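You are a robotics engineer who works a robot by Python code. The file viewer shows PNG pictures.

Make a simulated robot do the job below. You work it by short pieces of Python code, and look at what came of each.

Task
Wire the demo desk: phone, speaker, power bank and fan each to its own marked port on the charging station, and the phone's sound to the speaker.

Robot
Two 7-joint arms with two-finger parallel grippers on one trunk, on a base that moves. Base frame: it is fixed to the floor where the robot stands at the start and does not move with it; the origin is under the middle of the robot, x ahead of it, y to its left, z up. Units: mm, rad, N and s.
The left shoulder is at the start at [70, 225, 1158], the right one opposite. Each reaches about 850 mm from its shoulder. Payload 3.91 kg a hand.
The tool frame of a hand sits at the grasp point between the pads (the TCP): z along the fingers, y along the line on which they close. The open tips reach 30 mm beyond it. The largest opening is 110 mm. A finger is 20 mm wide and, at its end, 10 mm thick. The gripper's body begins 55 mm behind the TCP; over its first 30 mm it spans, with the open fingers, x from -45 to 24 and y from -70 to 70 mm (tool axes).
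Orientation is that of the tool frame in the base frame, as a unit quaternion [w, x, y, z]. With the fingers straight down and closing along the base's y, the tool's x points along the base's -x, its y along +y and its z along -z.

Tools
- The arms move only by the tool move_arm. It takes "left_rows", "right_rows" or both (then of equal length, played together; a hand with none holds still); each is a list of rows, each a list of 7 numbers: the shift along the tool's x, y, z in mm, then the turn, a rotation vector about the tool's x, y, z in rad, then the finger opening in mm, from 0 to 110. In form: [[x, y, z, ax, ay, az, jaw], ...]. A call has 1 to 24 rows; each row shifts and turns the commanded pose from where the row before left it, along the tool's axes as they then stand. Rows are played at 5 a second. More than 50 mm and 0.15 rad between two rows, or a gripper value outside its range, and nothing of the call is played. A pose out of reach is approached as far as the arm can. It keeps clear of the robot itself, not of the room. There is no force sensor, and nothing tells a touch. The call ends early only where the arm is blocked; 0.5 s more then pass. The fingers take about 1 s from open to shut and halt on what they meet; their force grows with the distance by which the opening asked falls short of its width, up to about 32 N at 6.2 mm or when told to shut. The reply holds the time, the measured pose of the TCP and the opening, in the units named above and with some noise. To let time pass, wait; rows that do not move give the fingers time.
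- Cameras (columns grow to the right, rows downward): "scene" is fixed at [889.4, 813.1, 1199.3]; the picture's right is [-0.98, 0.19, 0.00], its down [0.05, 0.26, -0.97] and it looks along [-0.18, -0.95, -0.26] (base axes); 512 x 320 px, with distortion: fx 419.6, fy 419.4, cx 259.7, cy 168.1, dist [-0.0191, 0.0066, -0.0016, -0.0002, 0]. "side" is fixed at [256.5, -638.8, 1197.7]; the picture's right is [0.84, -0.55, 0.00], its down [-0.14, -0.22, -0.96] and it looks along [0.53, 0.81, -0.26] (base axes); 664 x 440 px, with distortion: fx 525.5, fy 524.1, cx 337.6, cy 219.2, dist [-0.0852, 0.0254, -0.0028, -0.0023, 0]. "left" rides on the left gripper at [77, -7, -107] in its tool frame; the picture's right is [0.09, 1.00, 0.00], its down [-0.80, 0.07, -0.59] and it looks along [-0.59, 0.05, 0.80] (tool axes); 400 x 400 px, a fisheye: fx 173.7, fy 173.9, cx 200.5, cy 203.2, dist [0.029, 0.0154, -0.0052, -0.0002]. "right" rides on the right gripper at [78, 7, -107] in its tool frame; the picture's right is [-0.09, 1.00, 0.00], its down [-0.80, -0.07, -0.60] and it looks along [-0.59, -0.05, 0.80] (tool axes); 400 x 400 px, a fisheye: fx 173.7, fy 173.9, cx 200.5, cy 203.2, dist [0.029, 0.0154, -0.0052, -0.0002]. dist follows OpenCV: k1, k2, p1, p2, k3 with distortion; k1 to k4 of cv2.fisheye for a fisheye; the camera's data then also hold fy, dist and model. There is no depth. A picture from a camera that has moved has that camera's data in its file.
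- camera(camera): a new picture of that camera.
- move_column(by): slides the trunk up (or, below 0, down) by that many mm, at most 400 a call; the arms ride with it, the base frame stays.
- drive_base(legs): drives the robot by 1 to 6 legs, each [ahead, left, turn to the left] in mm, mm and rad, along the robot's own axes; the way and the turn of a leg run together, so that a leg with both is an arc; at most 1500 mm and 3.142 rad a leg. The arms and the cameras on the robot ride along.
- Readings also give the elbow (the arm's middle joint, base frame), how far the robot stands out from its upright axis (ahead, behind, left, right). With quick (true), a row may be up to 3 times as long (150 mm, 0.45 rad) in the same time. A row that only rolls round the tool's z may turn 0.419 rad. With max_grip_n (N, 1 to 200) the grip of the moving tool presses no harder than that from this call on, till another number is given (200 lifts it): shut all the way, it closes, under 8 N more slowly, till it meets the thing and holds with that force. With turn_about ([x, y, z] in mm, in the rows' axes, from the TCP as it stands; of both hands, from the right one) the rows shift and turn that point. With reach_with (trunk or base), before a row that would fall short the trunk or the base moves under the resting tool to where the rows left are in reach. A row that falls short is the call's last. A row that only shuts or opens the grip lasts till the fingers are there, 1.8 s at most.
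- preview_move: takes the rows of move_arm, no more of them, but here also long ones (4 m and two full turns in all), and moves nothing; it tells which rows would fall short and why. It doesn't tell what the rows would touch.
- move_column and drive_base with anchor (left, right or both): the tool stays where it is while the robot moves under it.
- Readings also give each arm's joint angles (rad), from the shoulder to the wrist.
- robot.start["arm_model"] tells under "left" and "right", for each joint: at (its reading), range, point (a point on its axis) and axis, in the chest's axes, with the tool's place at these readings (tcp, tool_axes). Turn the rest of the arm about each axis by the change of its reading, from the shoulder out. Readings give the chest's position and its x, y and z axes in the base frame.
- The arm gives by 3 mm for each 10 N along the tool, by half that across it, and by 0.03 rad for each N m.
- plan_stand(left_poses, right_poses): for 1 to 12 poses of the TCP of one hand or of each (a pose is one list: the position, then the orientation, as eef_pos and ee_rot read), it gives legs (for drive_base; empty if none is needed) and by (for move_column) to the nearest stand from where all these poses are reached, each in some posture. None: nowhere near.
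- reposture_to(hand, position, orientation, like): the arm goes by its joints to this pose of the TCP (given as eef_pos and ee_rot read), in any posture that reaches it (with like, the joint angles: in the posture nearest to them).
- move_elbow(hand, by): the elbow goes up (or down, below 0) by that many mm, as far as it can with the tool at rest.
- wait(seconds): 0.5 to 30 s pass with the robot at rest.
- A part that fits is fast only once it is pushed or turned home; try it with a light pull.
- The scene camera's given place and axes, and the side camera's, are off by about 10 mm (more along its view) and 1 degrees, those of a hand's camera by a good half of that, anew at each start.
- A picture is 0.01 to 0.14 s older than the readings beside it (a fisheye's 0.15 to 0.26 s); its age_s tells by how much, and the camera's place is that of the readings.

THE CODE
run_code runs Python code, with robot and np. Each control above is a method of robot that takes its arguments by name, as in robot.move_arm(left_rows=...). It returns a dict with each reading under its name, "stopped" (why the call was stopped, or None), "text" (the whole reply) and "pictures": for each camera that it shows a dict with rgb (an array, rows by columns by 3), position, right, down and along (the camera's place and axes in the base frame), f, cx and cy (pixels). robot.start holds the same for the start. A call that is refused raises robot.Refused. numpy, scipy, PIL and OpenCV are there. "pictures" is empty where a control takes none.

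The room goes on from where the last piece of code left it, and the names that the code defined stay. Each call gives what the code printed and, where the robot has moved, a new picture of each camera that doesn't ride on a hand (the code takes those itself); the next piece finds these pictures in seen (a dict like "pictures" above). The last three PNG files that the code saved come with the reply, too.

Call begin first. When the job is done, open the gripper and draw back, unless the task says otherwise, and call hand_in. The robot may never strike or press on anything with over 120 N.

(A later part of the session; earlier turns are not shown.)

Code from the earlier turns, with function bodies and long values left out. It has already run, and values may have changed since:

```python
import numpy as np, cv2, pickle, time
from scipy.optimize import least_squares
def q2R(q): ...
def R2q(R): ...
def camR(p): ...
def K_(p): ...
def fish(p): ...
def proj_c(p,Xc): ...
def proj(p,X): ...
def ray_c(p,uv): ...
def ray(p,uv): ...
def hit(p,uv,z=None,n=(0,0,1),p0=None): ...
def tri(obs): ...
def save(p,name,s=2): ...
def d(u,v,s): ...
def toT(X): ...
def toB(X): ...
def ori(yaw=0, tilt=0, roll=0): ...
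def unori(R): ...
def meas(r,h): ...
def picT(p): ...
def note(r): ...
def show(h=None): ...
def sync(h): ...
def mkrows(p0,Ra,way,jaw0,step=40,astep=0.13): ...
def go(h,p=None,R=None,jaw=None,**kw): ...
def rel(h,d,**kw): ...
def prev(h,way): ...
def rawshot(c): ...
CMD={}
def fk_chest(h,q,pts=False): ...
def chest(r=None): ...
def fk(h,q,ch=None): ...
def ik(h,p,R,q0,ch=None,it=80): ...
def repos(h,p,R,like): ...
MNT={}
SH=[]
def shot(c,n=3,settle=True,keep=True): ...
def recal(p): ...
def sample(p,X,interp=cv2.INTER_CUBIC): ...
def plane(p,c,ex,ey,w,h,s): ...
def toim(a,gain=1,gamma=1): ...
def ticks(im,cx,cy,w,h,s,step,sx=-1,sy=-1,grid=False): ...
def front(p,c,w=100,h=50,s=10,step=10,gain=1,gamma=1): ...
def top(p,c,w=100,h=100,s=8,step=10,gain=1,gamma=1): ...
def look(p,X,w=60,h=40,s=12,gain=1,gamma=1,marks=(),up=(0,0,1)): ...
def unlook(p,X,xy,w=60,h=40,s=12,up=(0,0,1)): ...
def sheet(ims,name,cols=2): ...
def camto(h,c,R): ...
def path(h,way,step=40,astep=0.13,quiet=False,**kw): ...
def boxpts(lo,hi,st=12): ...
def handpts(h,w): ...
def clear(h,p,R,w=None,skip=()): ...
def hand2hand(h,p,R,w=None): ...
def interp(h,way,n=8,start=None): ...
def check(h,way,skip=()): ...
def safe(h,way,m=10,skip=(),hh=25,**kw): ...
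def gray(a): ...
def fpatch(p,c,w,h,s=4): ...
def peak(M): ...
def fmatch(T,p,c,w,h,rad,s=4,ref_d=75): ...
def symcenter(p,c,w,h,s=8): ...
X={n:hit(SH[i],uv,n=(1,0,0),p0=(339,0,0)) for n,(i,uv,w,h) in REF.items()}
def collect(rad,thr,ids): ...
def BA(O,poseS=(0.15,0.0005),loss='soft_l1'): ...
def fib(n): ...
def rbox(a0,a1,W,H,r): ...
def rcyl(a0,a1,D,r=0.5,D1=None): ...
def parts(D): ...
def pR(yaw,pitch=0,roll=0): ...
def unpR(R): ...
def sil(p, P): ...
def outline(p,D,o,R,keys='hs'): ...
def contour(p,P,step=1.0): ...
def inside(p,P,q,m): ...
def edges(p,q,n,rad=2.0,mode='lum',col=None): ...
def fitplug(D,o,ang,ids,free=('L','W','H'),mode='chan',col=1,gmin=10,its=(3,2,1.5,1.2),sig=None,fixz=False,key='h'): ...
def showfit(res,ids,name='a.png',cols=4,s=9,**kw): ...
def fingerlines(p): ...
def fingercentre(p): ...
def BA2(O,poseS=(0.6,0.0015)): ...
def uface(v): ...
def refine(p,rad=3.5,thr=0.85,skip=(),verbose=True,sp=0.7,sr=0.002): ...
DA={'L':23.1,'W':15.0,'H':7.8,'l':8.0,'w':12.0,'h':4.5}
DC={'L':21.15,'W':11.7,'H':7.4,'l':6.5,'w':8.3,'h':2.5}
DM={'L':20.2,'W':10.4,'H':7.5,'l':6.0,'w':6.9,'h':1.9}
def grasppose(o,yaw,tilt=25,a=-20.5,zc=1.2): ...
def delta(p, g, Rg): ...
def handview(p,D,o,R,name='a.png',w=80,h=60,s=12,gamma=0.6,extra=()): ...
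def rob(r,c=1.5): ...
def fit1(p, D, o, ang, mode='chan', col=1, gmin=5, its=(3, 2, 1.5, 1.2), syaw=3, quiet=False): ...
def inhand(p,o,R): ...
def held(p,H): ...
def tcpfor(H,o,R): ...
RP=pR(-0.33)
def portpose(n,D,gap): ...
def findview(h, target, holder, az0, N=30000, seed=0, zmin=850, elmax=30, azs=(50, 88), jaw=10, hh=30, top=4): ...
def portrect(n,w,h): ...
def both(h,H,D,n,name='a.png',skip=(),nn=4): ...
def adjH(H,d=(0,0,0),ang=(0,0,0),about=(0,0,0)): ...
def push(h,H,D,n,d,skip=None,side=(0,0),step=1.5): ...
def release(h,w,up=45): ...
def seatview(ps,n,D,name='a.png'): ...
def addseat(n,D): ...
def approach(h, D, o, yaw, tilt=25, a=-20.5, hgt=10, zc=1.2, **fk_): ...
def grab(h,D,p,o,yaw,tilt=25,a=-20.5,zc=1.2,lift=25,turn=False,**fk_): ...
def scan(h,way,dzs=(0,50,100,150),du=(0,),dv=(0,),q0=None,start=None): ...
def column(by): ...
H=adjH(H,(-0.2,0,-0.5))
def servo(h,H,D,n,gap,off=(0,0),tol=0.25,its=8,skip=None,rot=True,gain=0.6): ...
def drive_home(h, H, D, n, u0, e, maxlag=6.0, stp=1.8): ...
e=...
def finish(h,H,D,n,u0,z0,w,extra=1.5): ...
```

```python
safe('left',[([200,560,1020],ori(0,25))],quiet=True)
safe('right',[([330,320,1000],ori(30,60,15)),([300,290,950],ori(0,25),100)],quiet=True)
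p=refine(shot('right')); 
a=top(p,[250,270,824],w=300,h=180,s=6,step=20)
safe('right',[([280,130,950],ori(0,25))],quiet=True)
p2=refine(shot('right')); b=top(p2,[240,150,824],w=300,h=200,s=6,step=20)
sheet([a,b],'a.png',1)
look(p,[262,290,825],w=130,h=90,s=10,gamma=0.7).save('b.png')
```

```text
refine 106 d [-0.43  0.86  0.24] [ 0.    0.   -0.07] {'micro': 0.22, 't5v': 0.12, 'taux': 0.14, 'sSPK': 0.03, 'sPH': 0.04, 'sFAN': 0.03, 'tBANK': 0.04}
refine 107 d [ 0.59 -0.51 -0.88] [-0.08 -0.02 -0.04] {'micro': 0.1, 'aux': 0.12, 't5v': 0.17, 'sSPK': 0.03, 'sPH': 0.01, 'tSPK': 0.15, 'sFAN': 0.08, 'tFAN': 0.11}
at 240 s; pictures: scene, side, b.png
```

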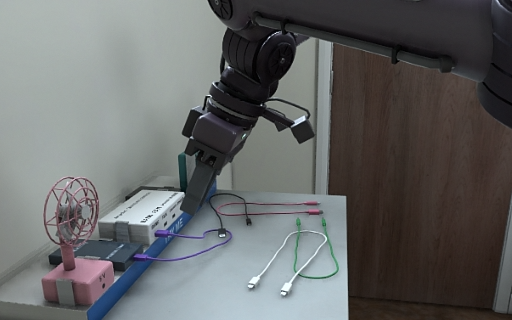

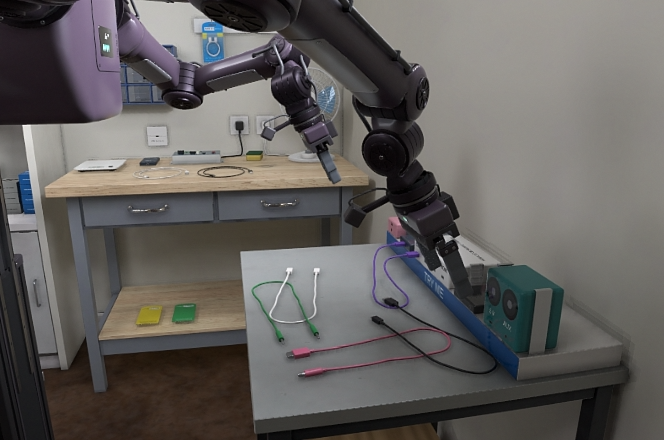

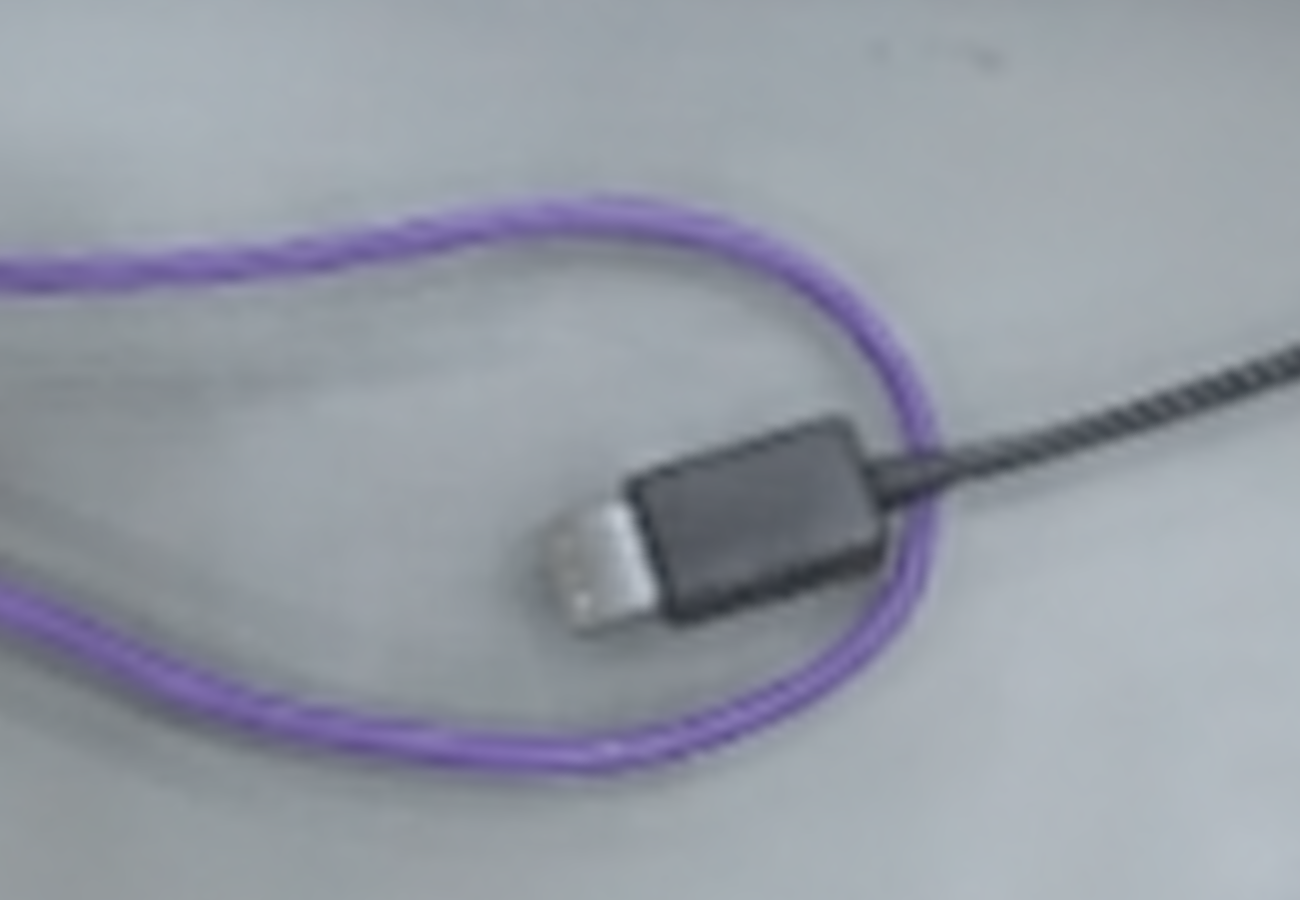

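View /workdir/runs/start0/a.png

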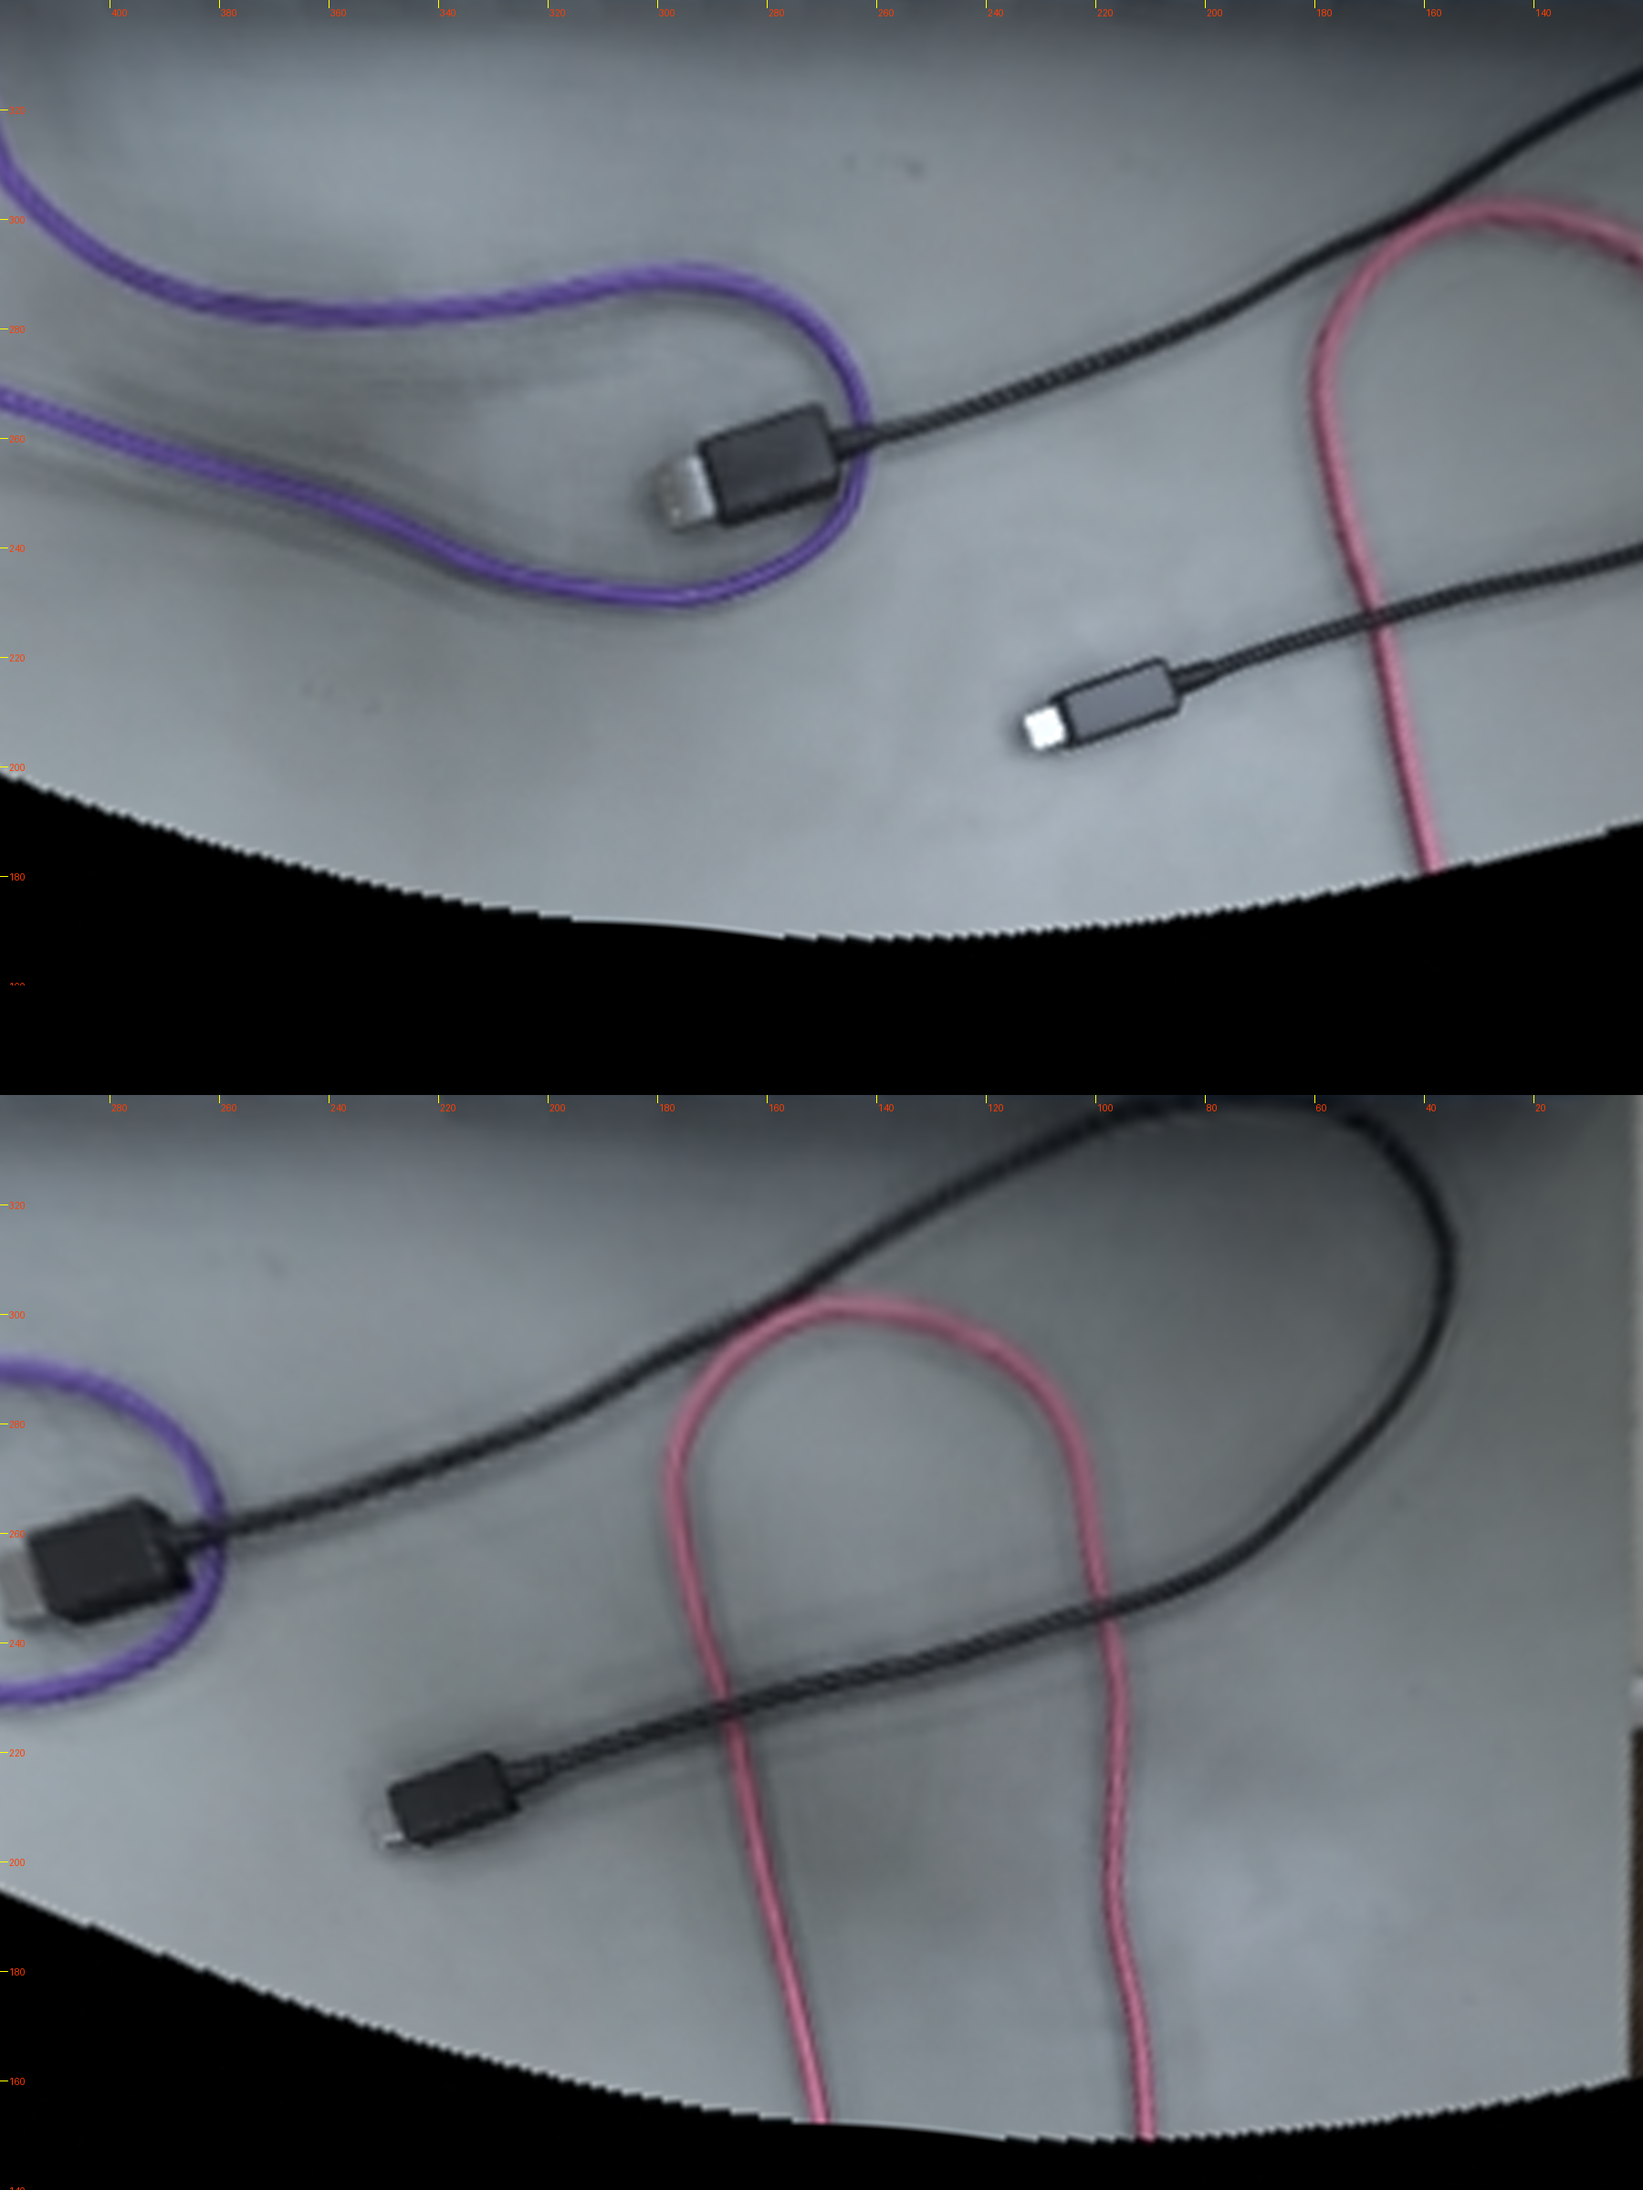

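```python
def fitN(D,o,ang,ids,mode='dark',col=1,gmin=8,its=(3,2,1.5,1.2),sang=(5,5,2),sz=3,key='h',free=()):
    D=dict(D); x=np.r_[o,ang,0.,[D[k] for k in free],np.zeros(3*len(ids))]; x0=x.copy(); nb=7+len(free)
    sg=np.repeat([0.25 if len(SH[j].get('lm',[]))>=3 else 0.7 for j in ids],3)
    def un(x):
        E=dict(D);E.update(zip(free,x[7:nb])); return E,x[:3],pR(*x[3:6])
    for rad in its:
        E,o,R=un(x);pp=parts(E);obs=[]
        for k,j in enumerate(ids):
            p=SH[j];oo=o+x[nb+3*k:nb+3*k+3]; i0,i1,t,q,n=contour(p,pp[key]@R.T+oo); ok=np.ones(len(q),bool)
            for kk in pp:
                if kk!=key: ok&=~inside(p,pp[kk]@R.T+oo,q,1.2)
            off,g=edges(p,q,n,rad,mode,col); ok&=g>gmin
            obs.append((i0[ok],i1[ok],t[ok],(q+off[:,None]*n)[ok],n[ok]))
        def f(x):
            E,o,R=un(x);P=parts(E)[key]@R.T+o;res=[]
            for k,j in enumerate(ids):
                i0,i1,t,q,n=obs[k]; Y=P[i0]*(1-t[:,None])+P[i1]*t[:,None]+x[nb+3*k:nb+3*k+3]
                res.append(rob((((proj(SH[j],Y)-q)*n).sum(1)+x[6])/0.5))
            return np.r_[np.concatenate(res),x[nb:]/sg,(x[2]-x0[2])/sz,(x[3:6]-x0[3:6])/sang,x[6]/(0.02 if free else 0.2)]
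        r=least_squares(f,x,max_nfev=15);x=r.x
    E,o,R=un(x); print('o',o,'ang',x[3:6],'bias',round(x[6],2),{k:round(float(E[k]),2) for k in free},'med',round(np.median(np.abs(r.fun))*0.5,2))
    return E,o,R,{j:x[nb+3*k:nb+3*k+3] for k,j in enumerate(ids)}
kA=fitN(DA,np.array([252,289.5,824.5]),(108,-3,0),[106,107])
kM=fitN(DM,np.array([208.9,226.3,824.4]),(109,0,0),[106,107])
showfit(kA,[106,107],cols=2,s=16)
g,Rg=grasppose(kA[1],108)
for h in ['right','left']:
    scan(h,[([250,280,950],ori(50,25)),(g+[0,0,40],Rg),(g,Rg),(g+[-50,20,0],Rg),([290,311,900],ori(0,25)),([325,311,897],ori(0,25))],dzs=(-50,0,50))
g,Rg=grasppose(kM[1],109)
scan('right',[([200,200,950],ori(-90,25)),([180,180,950],ori(-180,25)),(g+[0,0,40],Rg),(g,Rg),([150,130,900],ori(-180,25)),([200,80,900],ori(-90,25)),([325,87,897],ori(0,25))],dzs=(-50,0,50,100))
```

```text
o [251.12 290.51 823.91] ang [106.48  -2.36   0.11] bias 0.03 {} med 0.09
o [207.97 226.31 823.71] ang [108.71  -3.35   1.08] bias 0.11 {} med 0.09
right du 0 dv 0 dz -50 err 0.0 margins [0.49 0.46 0.48 0.48 0.34 0.44] min 0.34 elbow z 1096
right du 0 dv 0 dz 0 err 0.0 margins [0.53 0.47 0.46 0.5  0.52 0.44] min 0.44 elbow z 1139
right du 0 dv 0 dz 50 err 0.0 margins [0.6  0.43 0.2  0.52 0.49 0.38] min 0.2 elbow z 1179
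left du 0 dv 0 dz -50 err 127.7 margins [0.15 0.   0.   0.08 0.42 0.42] min 0.0 elbow z 1039
left du 0 dv 0 dz 0 err 2168.6 margins [0.23 0.   0.   0.   0.   0.  ] min 0.0 elbow z 1073
left du 0 dv 0 dz 50 err 137.7 margins [0.25 0.   0.   0.   0.49 0.4 ] min 0.0 elbow z 1158
right du 0 dv 0 dz -50 err 248.0 margins [0.   0.   0.   0.   0.   0.06 0.58] min 0.0 elbow z 1015
right du 0 dv 0 dz 0 err 121.7 margins [0.01 0.   0.   0.   0.   0.18 0.66] min 0.0 elbow z 1064
right du 0 dv 0 dz 50 err 173.1 margins [0.13 0.   0.03 0.1  0.03 0.   0.  ] min 0.0 elbow z 1122
right du 0 dv 0 dz 100 err 56.3 margins [0.27 0.07 0.1  0.   0.2  0.47 0.68] min 0.0 elbow z 1161
at 240 s; pictures: a.png
```

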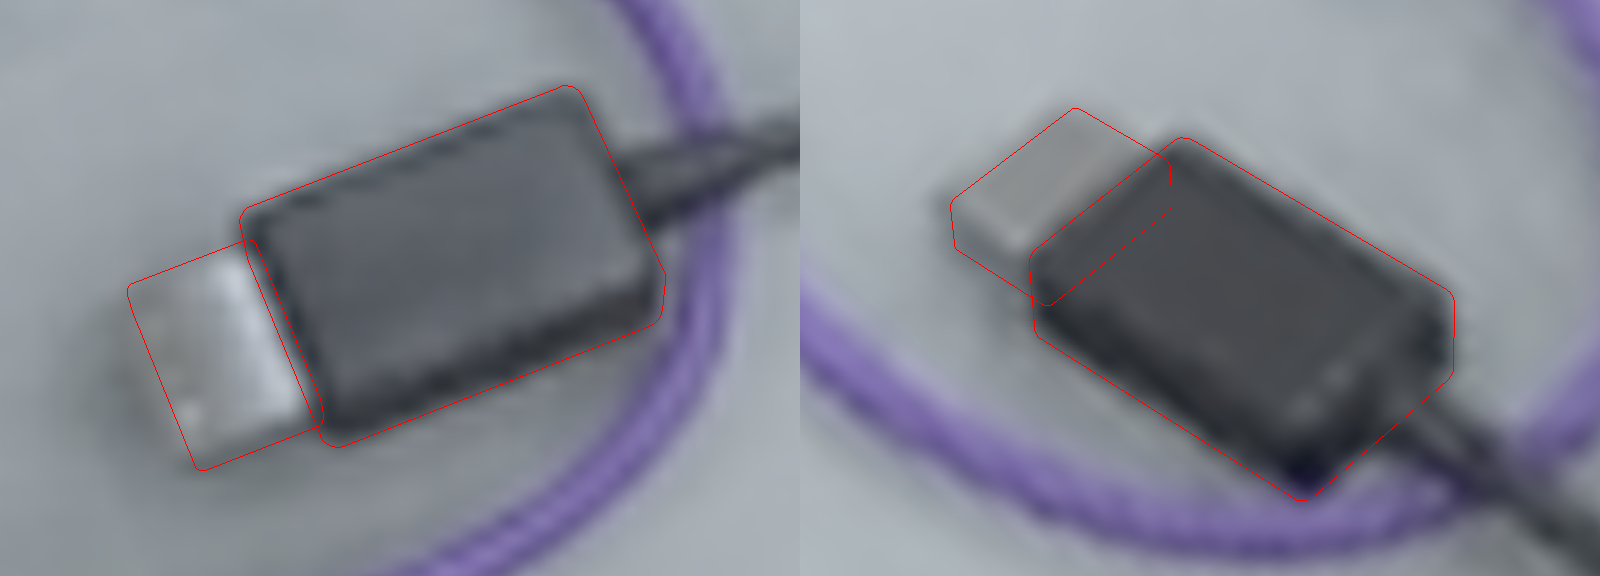

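```python
g,Rg=grasppose(kA[1],106.5,a=-19,zc=4.4)
safe('right',[([250,230,950],ori(50,25),24),(g+[0,0,35],Rg)])
p,o,yaw=approach('right',DA,np.array([251.1,290.5,824.5]),106.5,a=-19,zc=4.4,hgt=8,mode='dark')
```

```text
right t 243.8 pos [257.52 268.1  890.  ] ori [106.54  25.19  -0.27] w 23.5 | err [-0.03 -0.72 -1.42] [ 0.26 -0.21  0.04] q [ 1.5   0.18 -2.27  0.97 -0.58  0.64  0.79]
refine: none
fit1 [250.85 292.61 106.27  -0.09] n 83 med 0.09
refine 109 d [ 0.73 -0.69  0.17] [-0.01 -0.01 -0.  ] {'phC': 0.01}
fit1 [251.91 289.97 107.73  -0.3 ] n 88 med 0.15
tcp [258.49 269.66 863.19] [106.35  24.85  -0.03] want [258.25 268.26 856.42]
at 246 s; pictures: scene, side, a.png
```

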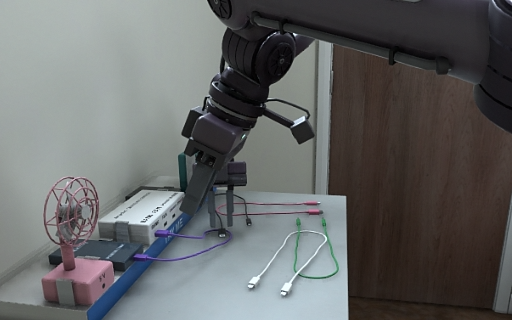

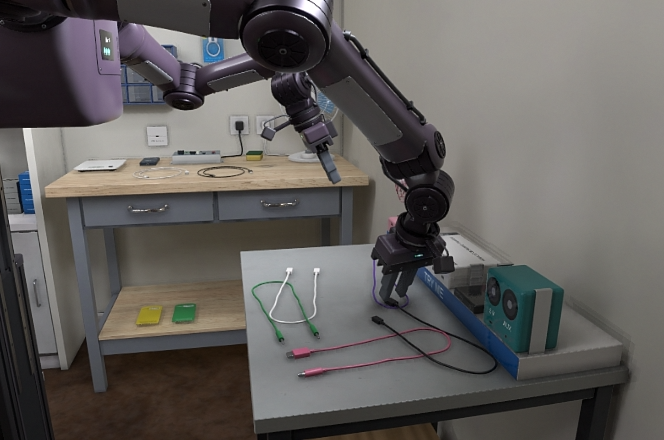

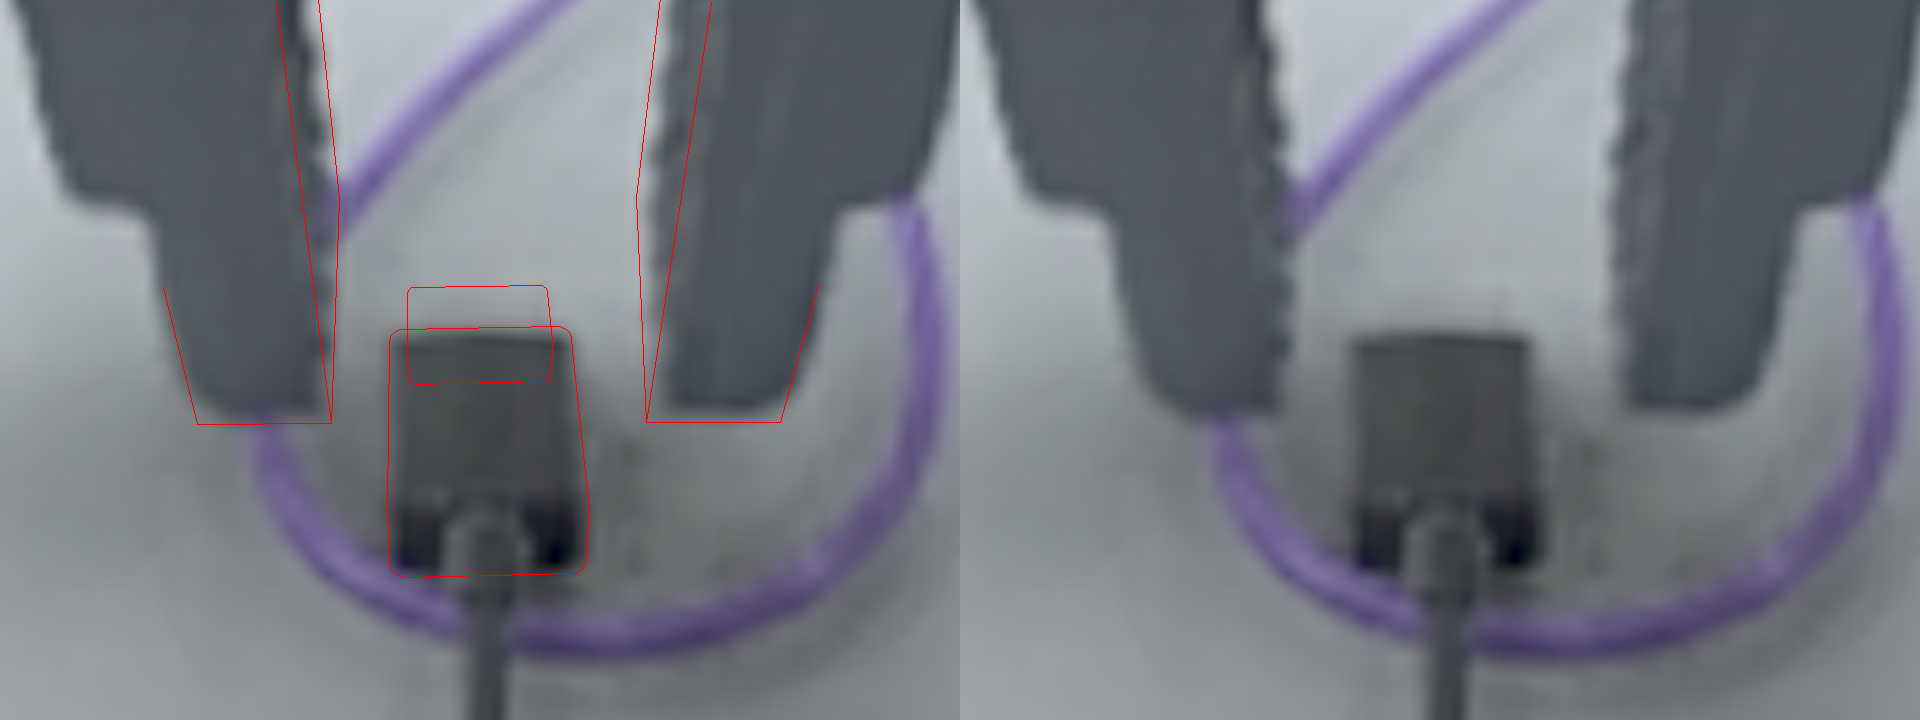

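```python
H=grab('right',DA,p,o,106.5,a=-19,zc=4.4,lift=20,mode='dark')
```

```text
refine 110 d [ 0.54 -0.91 -0.14] [ 0.01  0.01 -0.02] {'phC': 0.01}
fit1 [250.64 290.93 107.72  -0.18] n 86 med 0.13
tcp [257.68 268.05 857.3 ] [106.56  25.02  -0.07] inhand [-7.83  0.27 39.84]
w 14.1
w 14.1
at 250 s; pictures: scene, side, a.png
```

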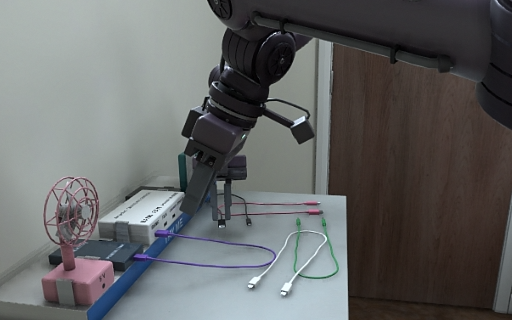

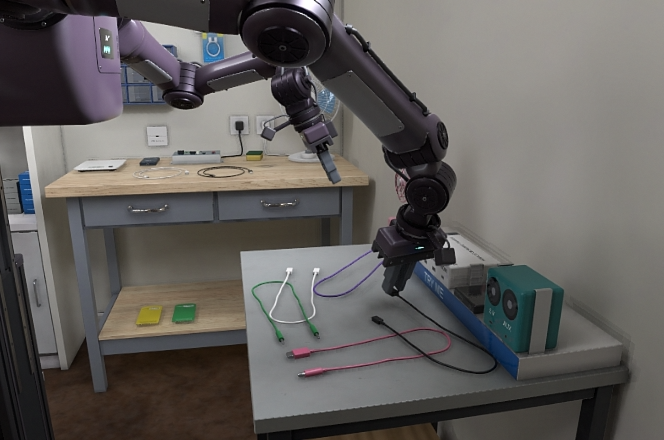

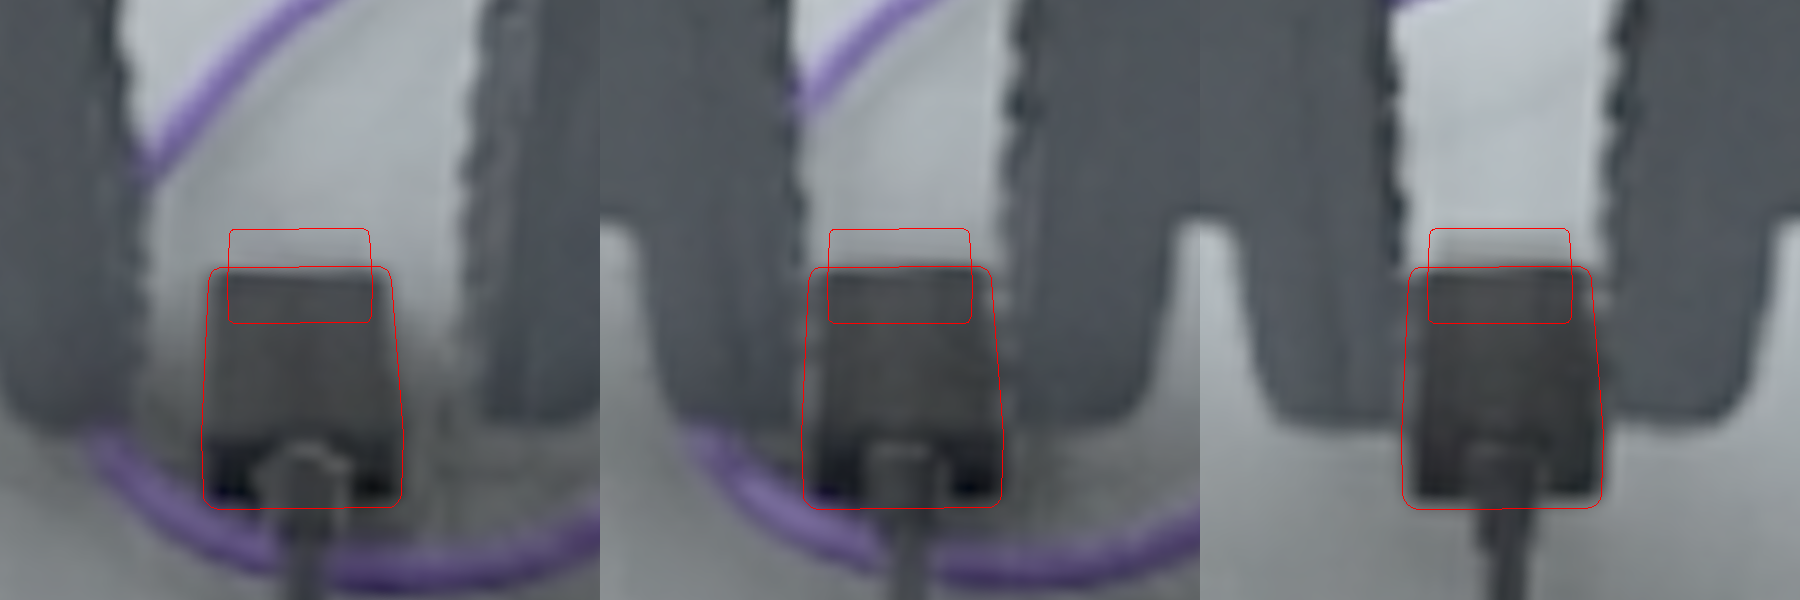

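```python
rel('right',[0,0,-20.3],step=6,quiet=True)
go('right',jaw=27,quiet=True); note(robot.wait(seconds=0.7))
p=refine(shot('right')); o,R=fit1(p,DA,np.array([251,290.7,824.5]),(106.5,0,0),mode='dark')
handview(p,DA,o,R,name='b.png'); yaw=unpR(R)[0]
if abs(yaw-106.5)<5 and np.hypot(o[0]-251,o[1]-290.7)<4:
    H=grab('right',DA,p,o,106.5,a=-20.5,zc=1.2,lift=25,mode='dark')
```

```text
refine 113 d [-0.23 -0.77 -0.7 ] [ 0.03  0.03 -0.04] {'phC': 0.01}
fit1 [250.95 290.07 106.66  -0.07] n 88 med 0.14
refine 114 d [ 0.49 -1.14 -0.37] [ 0.02  0.02 -0.03] {'phC': 0.02}
fit1 [251.82 290.52 105.6   -0.11] n 88 med 0.14
tcp [258.38 267.64 852.39] [106.1   25.01   0.17] inhand [-9.77 -0.13 35.34]
w 14.3
w 14.3
at 257 s; pictures: scene, side, b.png, a.png
```

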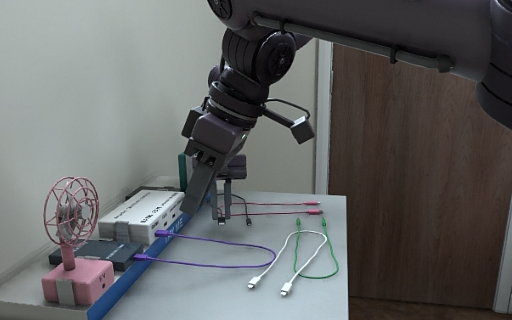

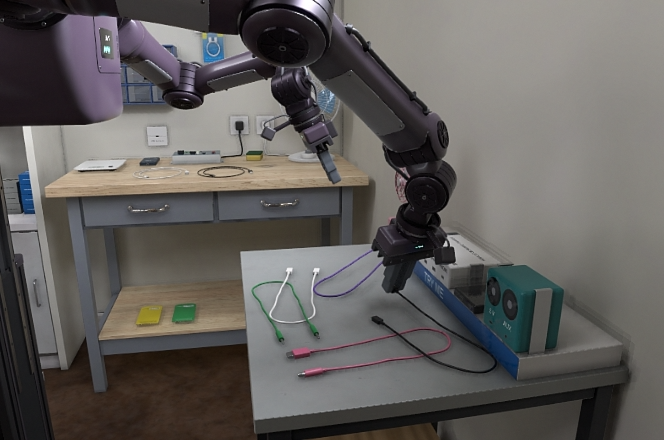

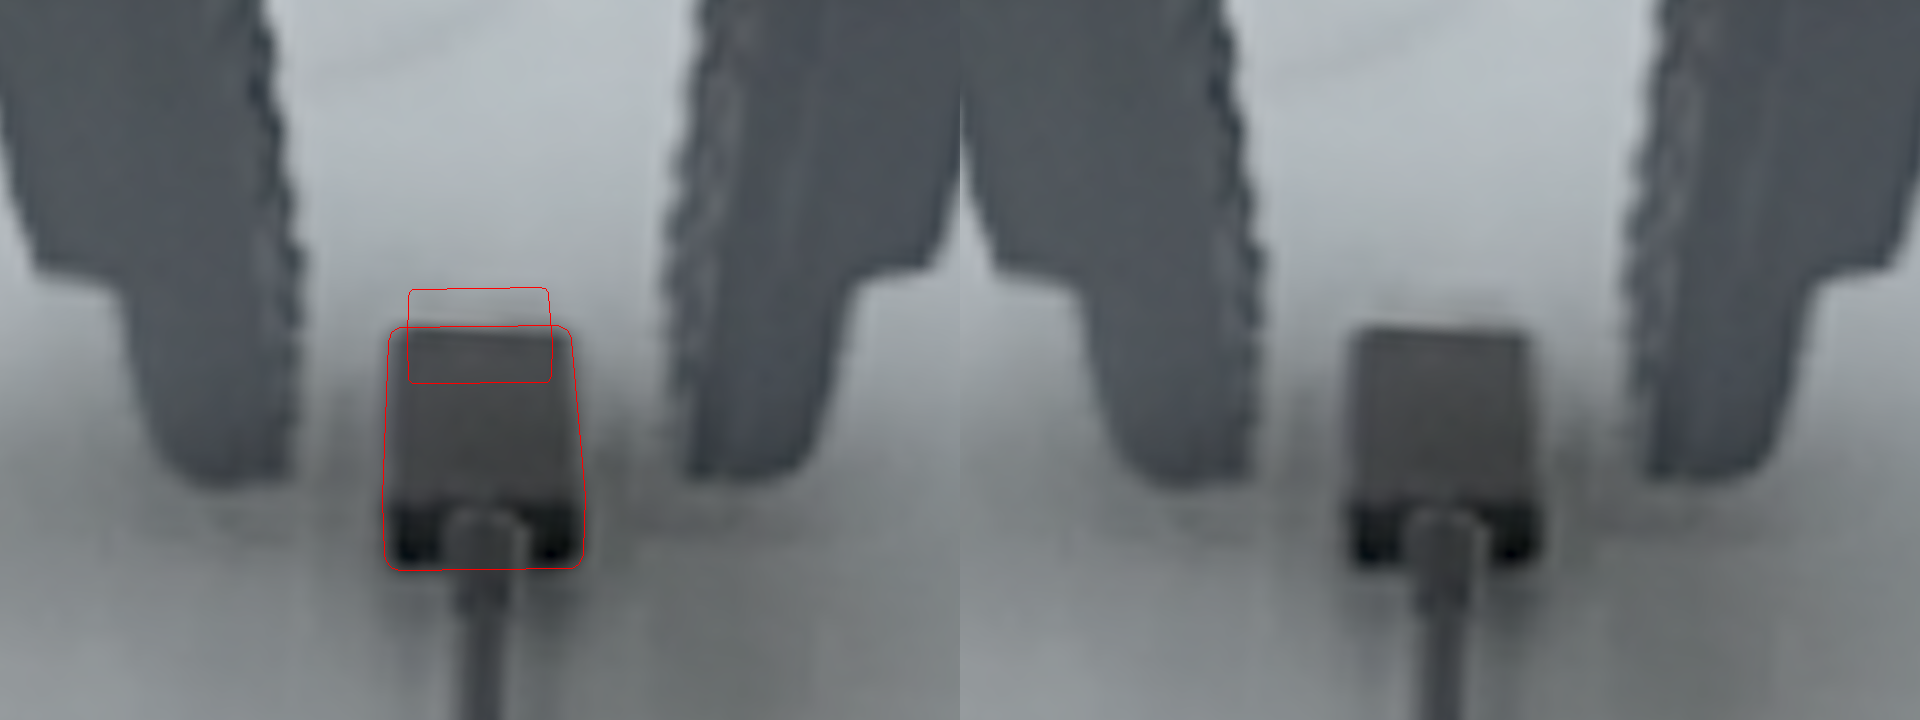

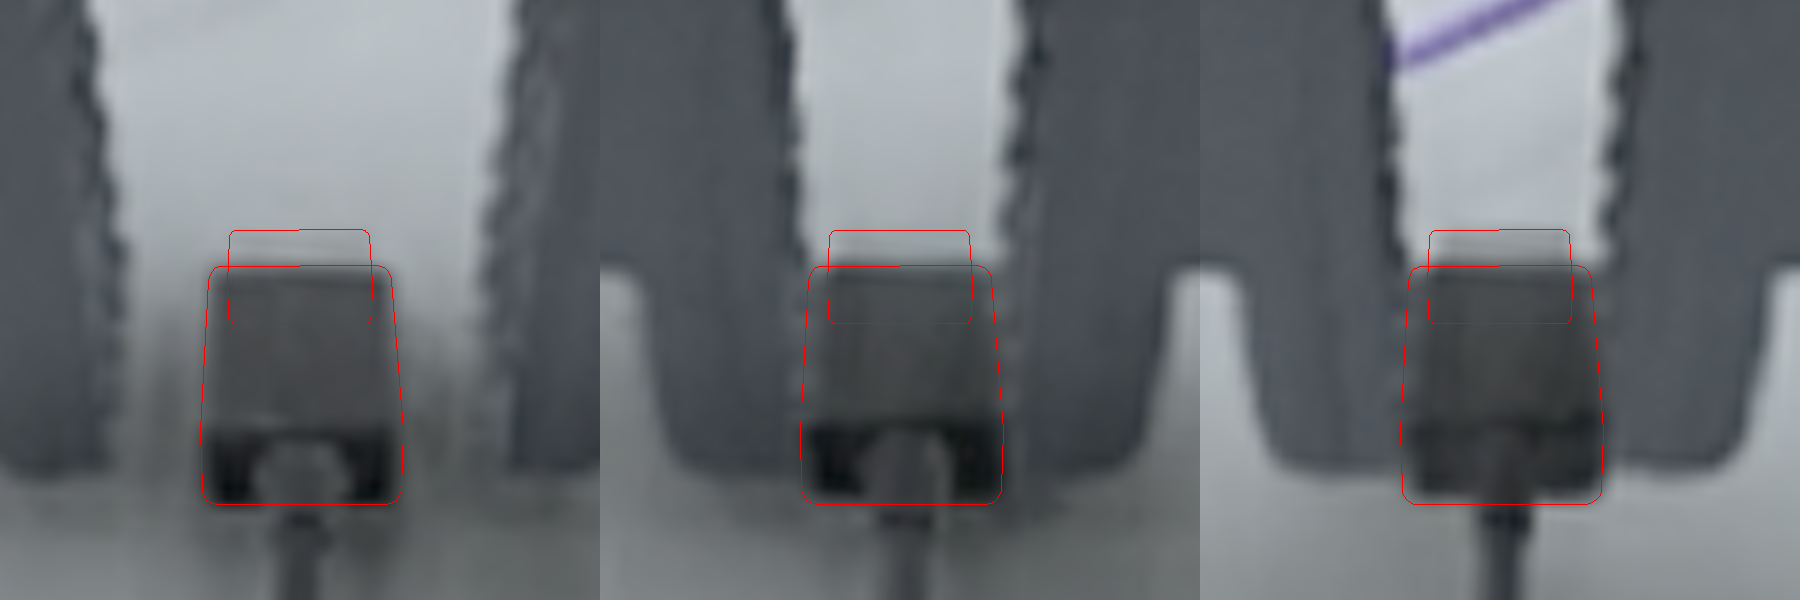

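```python
tp,tR=tcpfor(H,*portpose('sSPK',DA,12)); print(tp)
safe('right',[([255,295,895],ori(60,25)),([270,311,898],ori(15,25)),(tp,tR)],step=15,astep=0.09,m=8)
hold=[tcpfor(H,*portpose('sSPK',DA,gp)) for gp in (12,-8)]
V=findview('left',X['sSPK']-[8,0,0],hold,-1,top=6,zmin=878,N=40000)
```

```text
[299.98 311.39 897.06]
right t 261.8 pos [301.19 311.63 894.3 ] ori [-0.61 25.02 -0.19] w 14.3 | err [ 1.2   0.24 -2.76] [-0.19 -0.01 -0.28] q [ 1.21  0.1  -1.64  0.98 -0.95 -0.57  2.31]
D 231 az -58 el 12 tcp [331.42 457.45 973.06] ori [-28.44  78.56 -17.31] px [122.48  56.91] margin 1.08 elbow [-135.64  711.92 1110.95]
D 234 az -51 el 14 tcp [324.6  461.77 951.89] ori [-14.53  65.12 -16.42] px [102.45  85.04] margin 0.99 elbow [-130.56  715.93 1116.91]
at 262 s; pictures: scene, side
```

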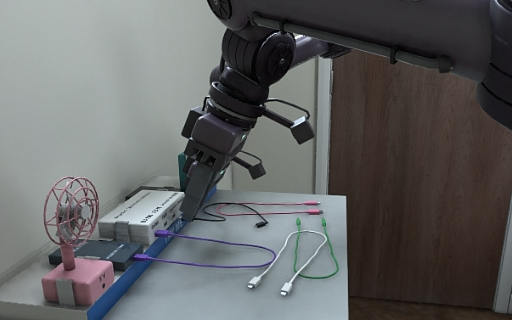

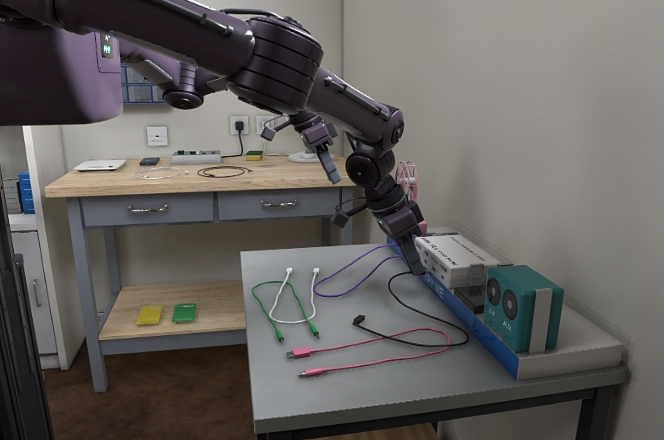

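```python
best=None
for tv,Rv in [(np.array([350,415,968.]),ori(-42,76,-28)),(np.array([340,425,968.]),ori(-40,76,-25)),(np.array([331,445,970.]),ori(-33,78,-20))]:
    way=[([250,490,1020],Rv,10),(tv,Rv)]; c=check('left',way); print(c,tv+Rv@MNT['left'][0])
    if best is None and c[0][0]>15 and c[1]>25: best=way
safe('left',best,m=15)
p,v=both('right',H,DA,'sSPK')
```

```text
((-3.9, 'body', 'fanhead'), 23.8) [240.08 481.74 922.84]
((-2.5, 'body', 'fanhead'), 26.0) [229.36 489.69 921.65]
((10.1, 'body', 'fanhead'), 37.2) [216.29 496.92 917.83]
Traceback (most recent call last):
  File "code56", line 6, in <module>
    safe('left',best,m=15)
    ~~~~^^^^^^^^^^^^^^^^^^
TypeError: 'NoneType' object is not iterable
at 262 s; pictures: none, as the robot has not moved
```

```python
Rv=ori(-38,76,-20); tv=np.array([308,432,966.]); way=[([240,490,1020],Rv,10),(tv,Rv)]; print(check('left',way))
safe('left',way,m=15)
p,v=both('right',H,DA,'sSPK')
```

```text
((23.0, 'body', 'fanhead'), 20.0)
Traceback (most recent call last):
  File "code57", line 3, in <module>
    safe('left',way,m=15)
    ~~~~^^^^^^^^^^^^^^^^^
RuntimeError: clearance (23.0, 'body', 'fanhead') 20.0
at 262 s; pictures: none, as the robot has not moved
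```

```python
Rv=ori(-38,76,-20); tv=np.array([305,446,966.]); way=[([240,490,1020],Rv,10),(tv,Rv)]; print(check('left',way))
safe('left',way,m=15)
p,v=both('right',H,DA,'sSPK')
```

```text
((26.0, 'body', 'fanhead'), 33.8)
left t 265.3 pos [305.78 447.33 966.6 ] ori [-38.09  76.07 -19.96] w 9.8 | err [0.78 1.33 0.6 ] [-0.01 -0.08 -0.06] q [ 0.38  0.73 -0.75  1.46 -0.2   0.2   1.08]
refine 117 d [ 0.66 -1.04  1.25] [-0.07 -0.04  0.09] {'micro': 0.1, 'aux': 0.11, 't5v': 0.15, 'taux': 0.05, 'phC': 0.02, 'phJ': 0.08, 'sSPK': 0.29, 'sPH': 0.07, 'sFAN': 0.06, 'tBANK': 0.04, 'fanB': 0.09, 'tfan': 0.07}
refine 118 d [-0.23 -0.88  0.62] [-0.12 -0.01 -0.05] {'sSPK': 0.17, 'sFAN': 0.21, 'tBANK': 0.05, 'tfan': 0.01}
tip-port [-11.57  -0.69  -3.27] ang [-0.55 -0.04 -0.02]
at 266 s; pictures: scene, side, a.png
```

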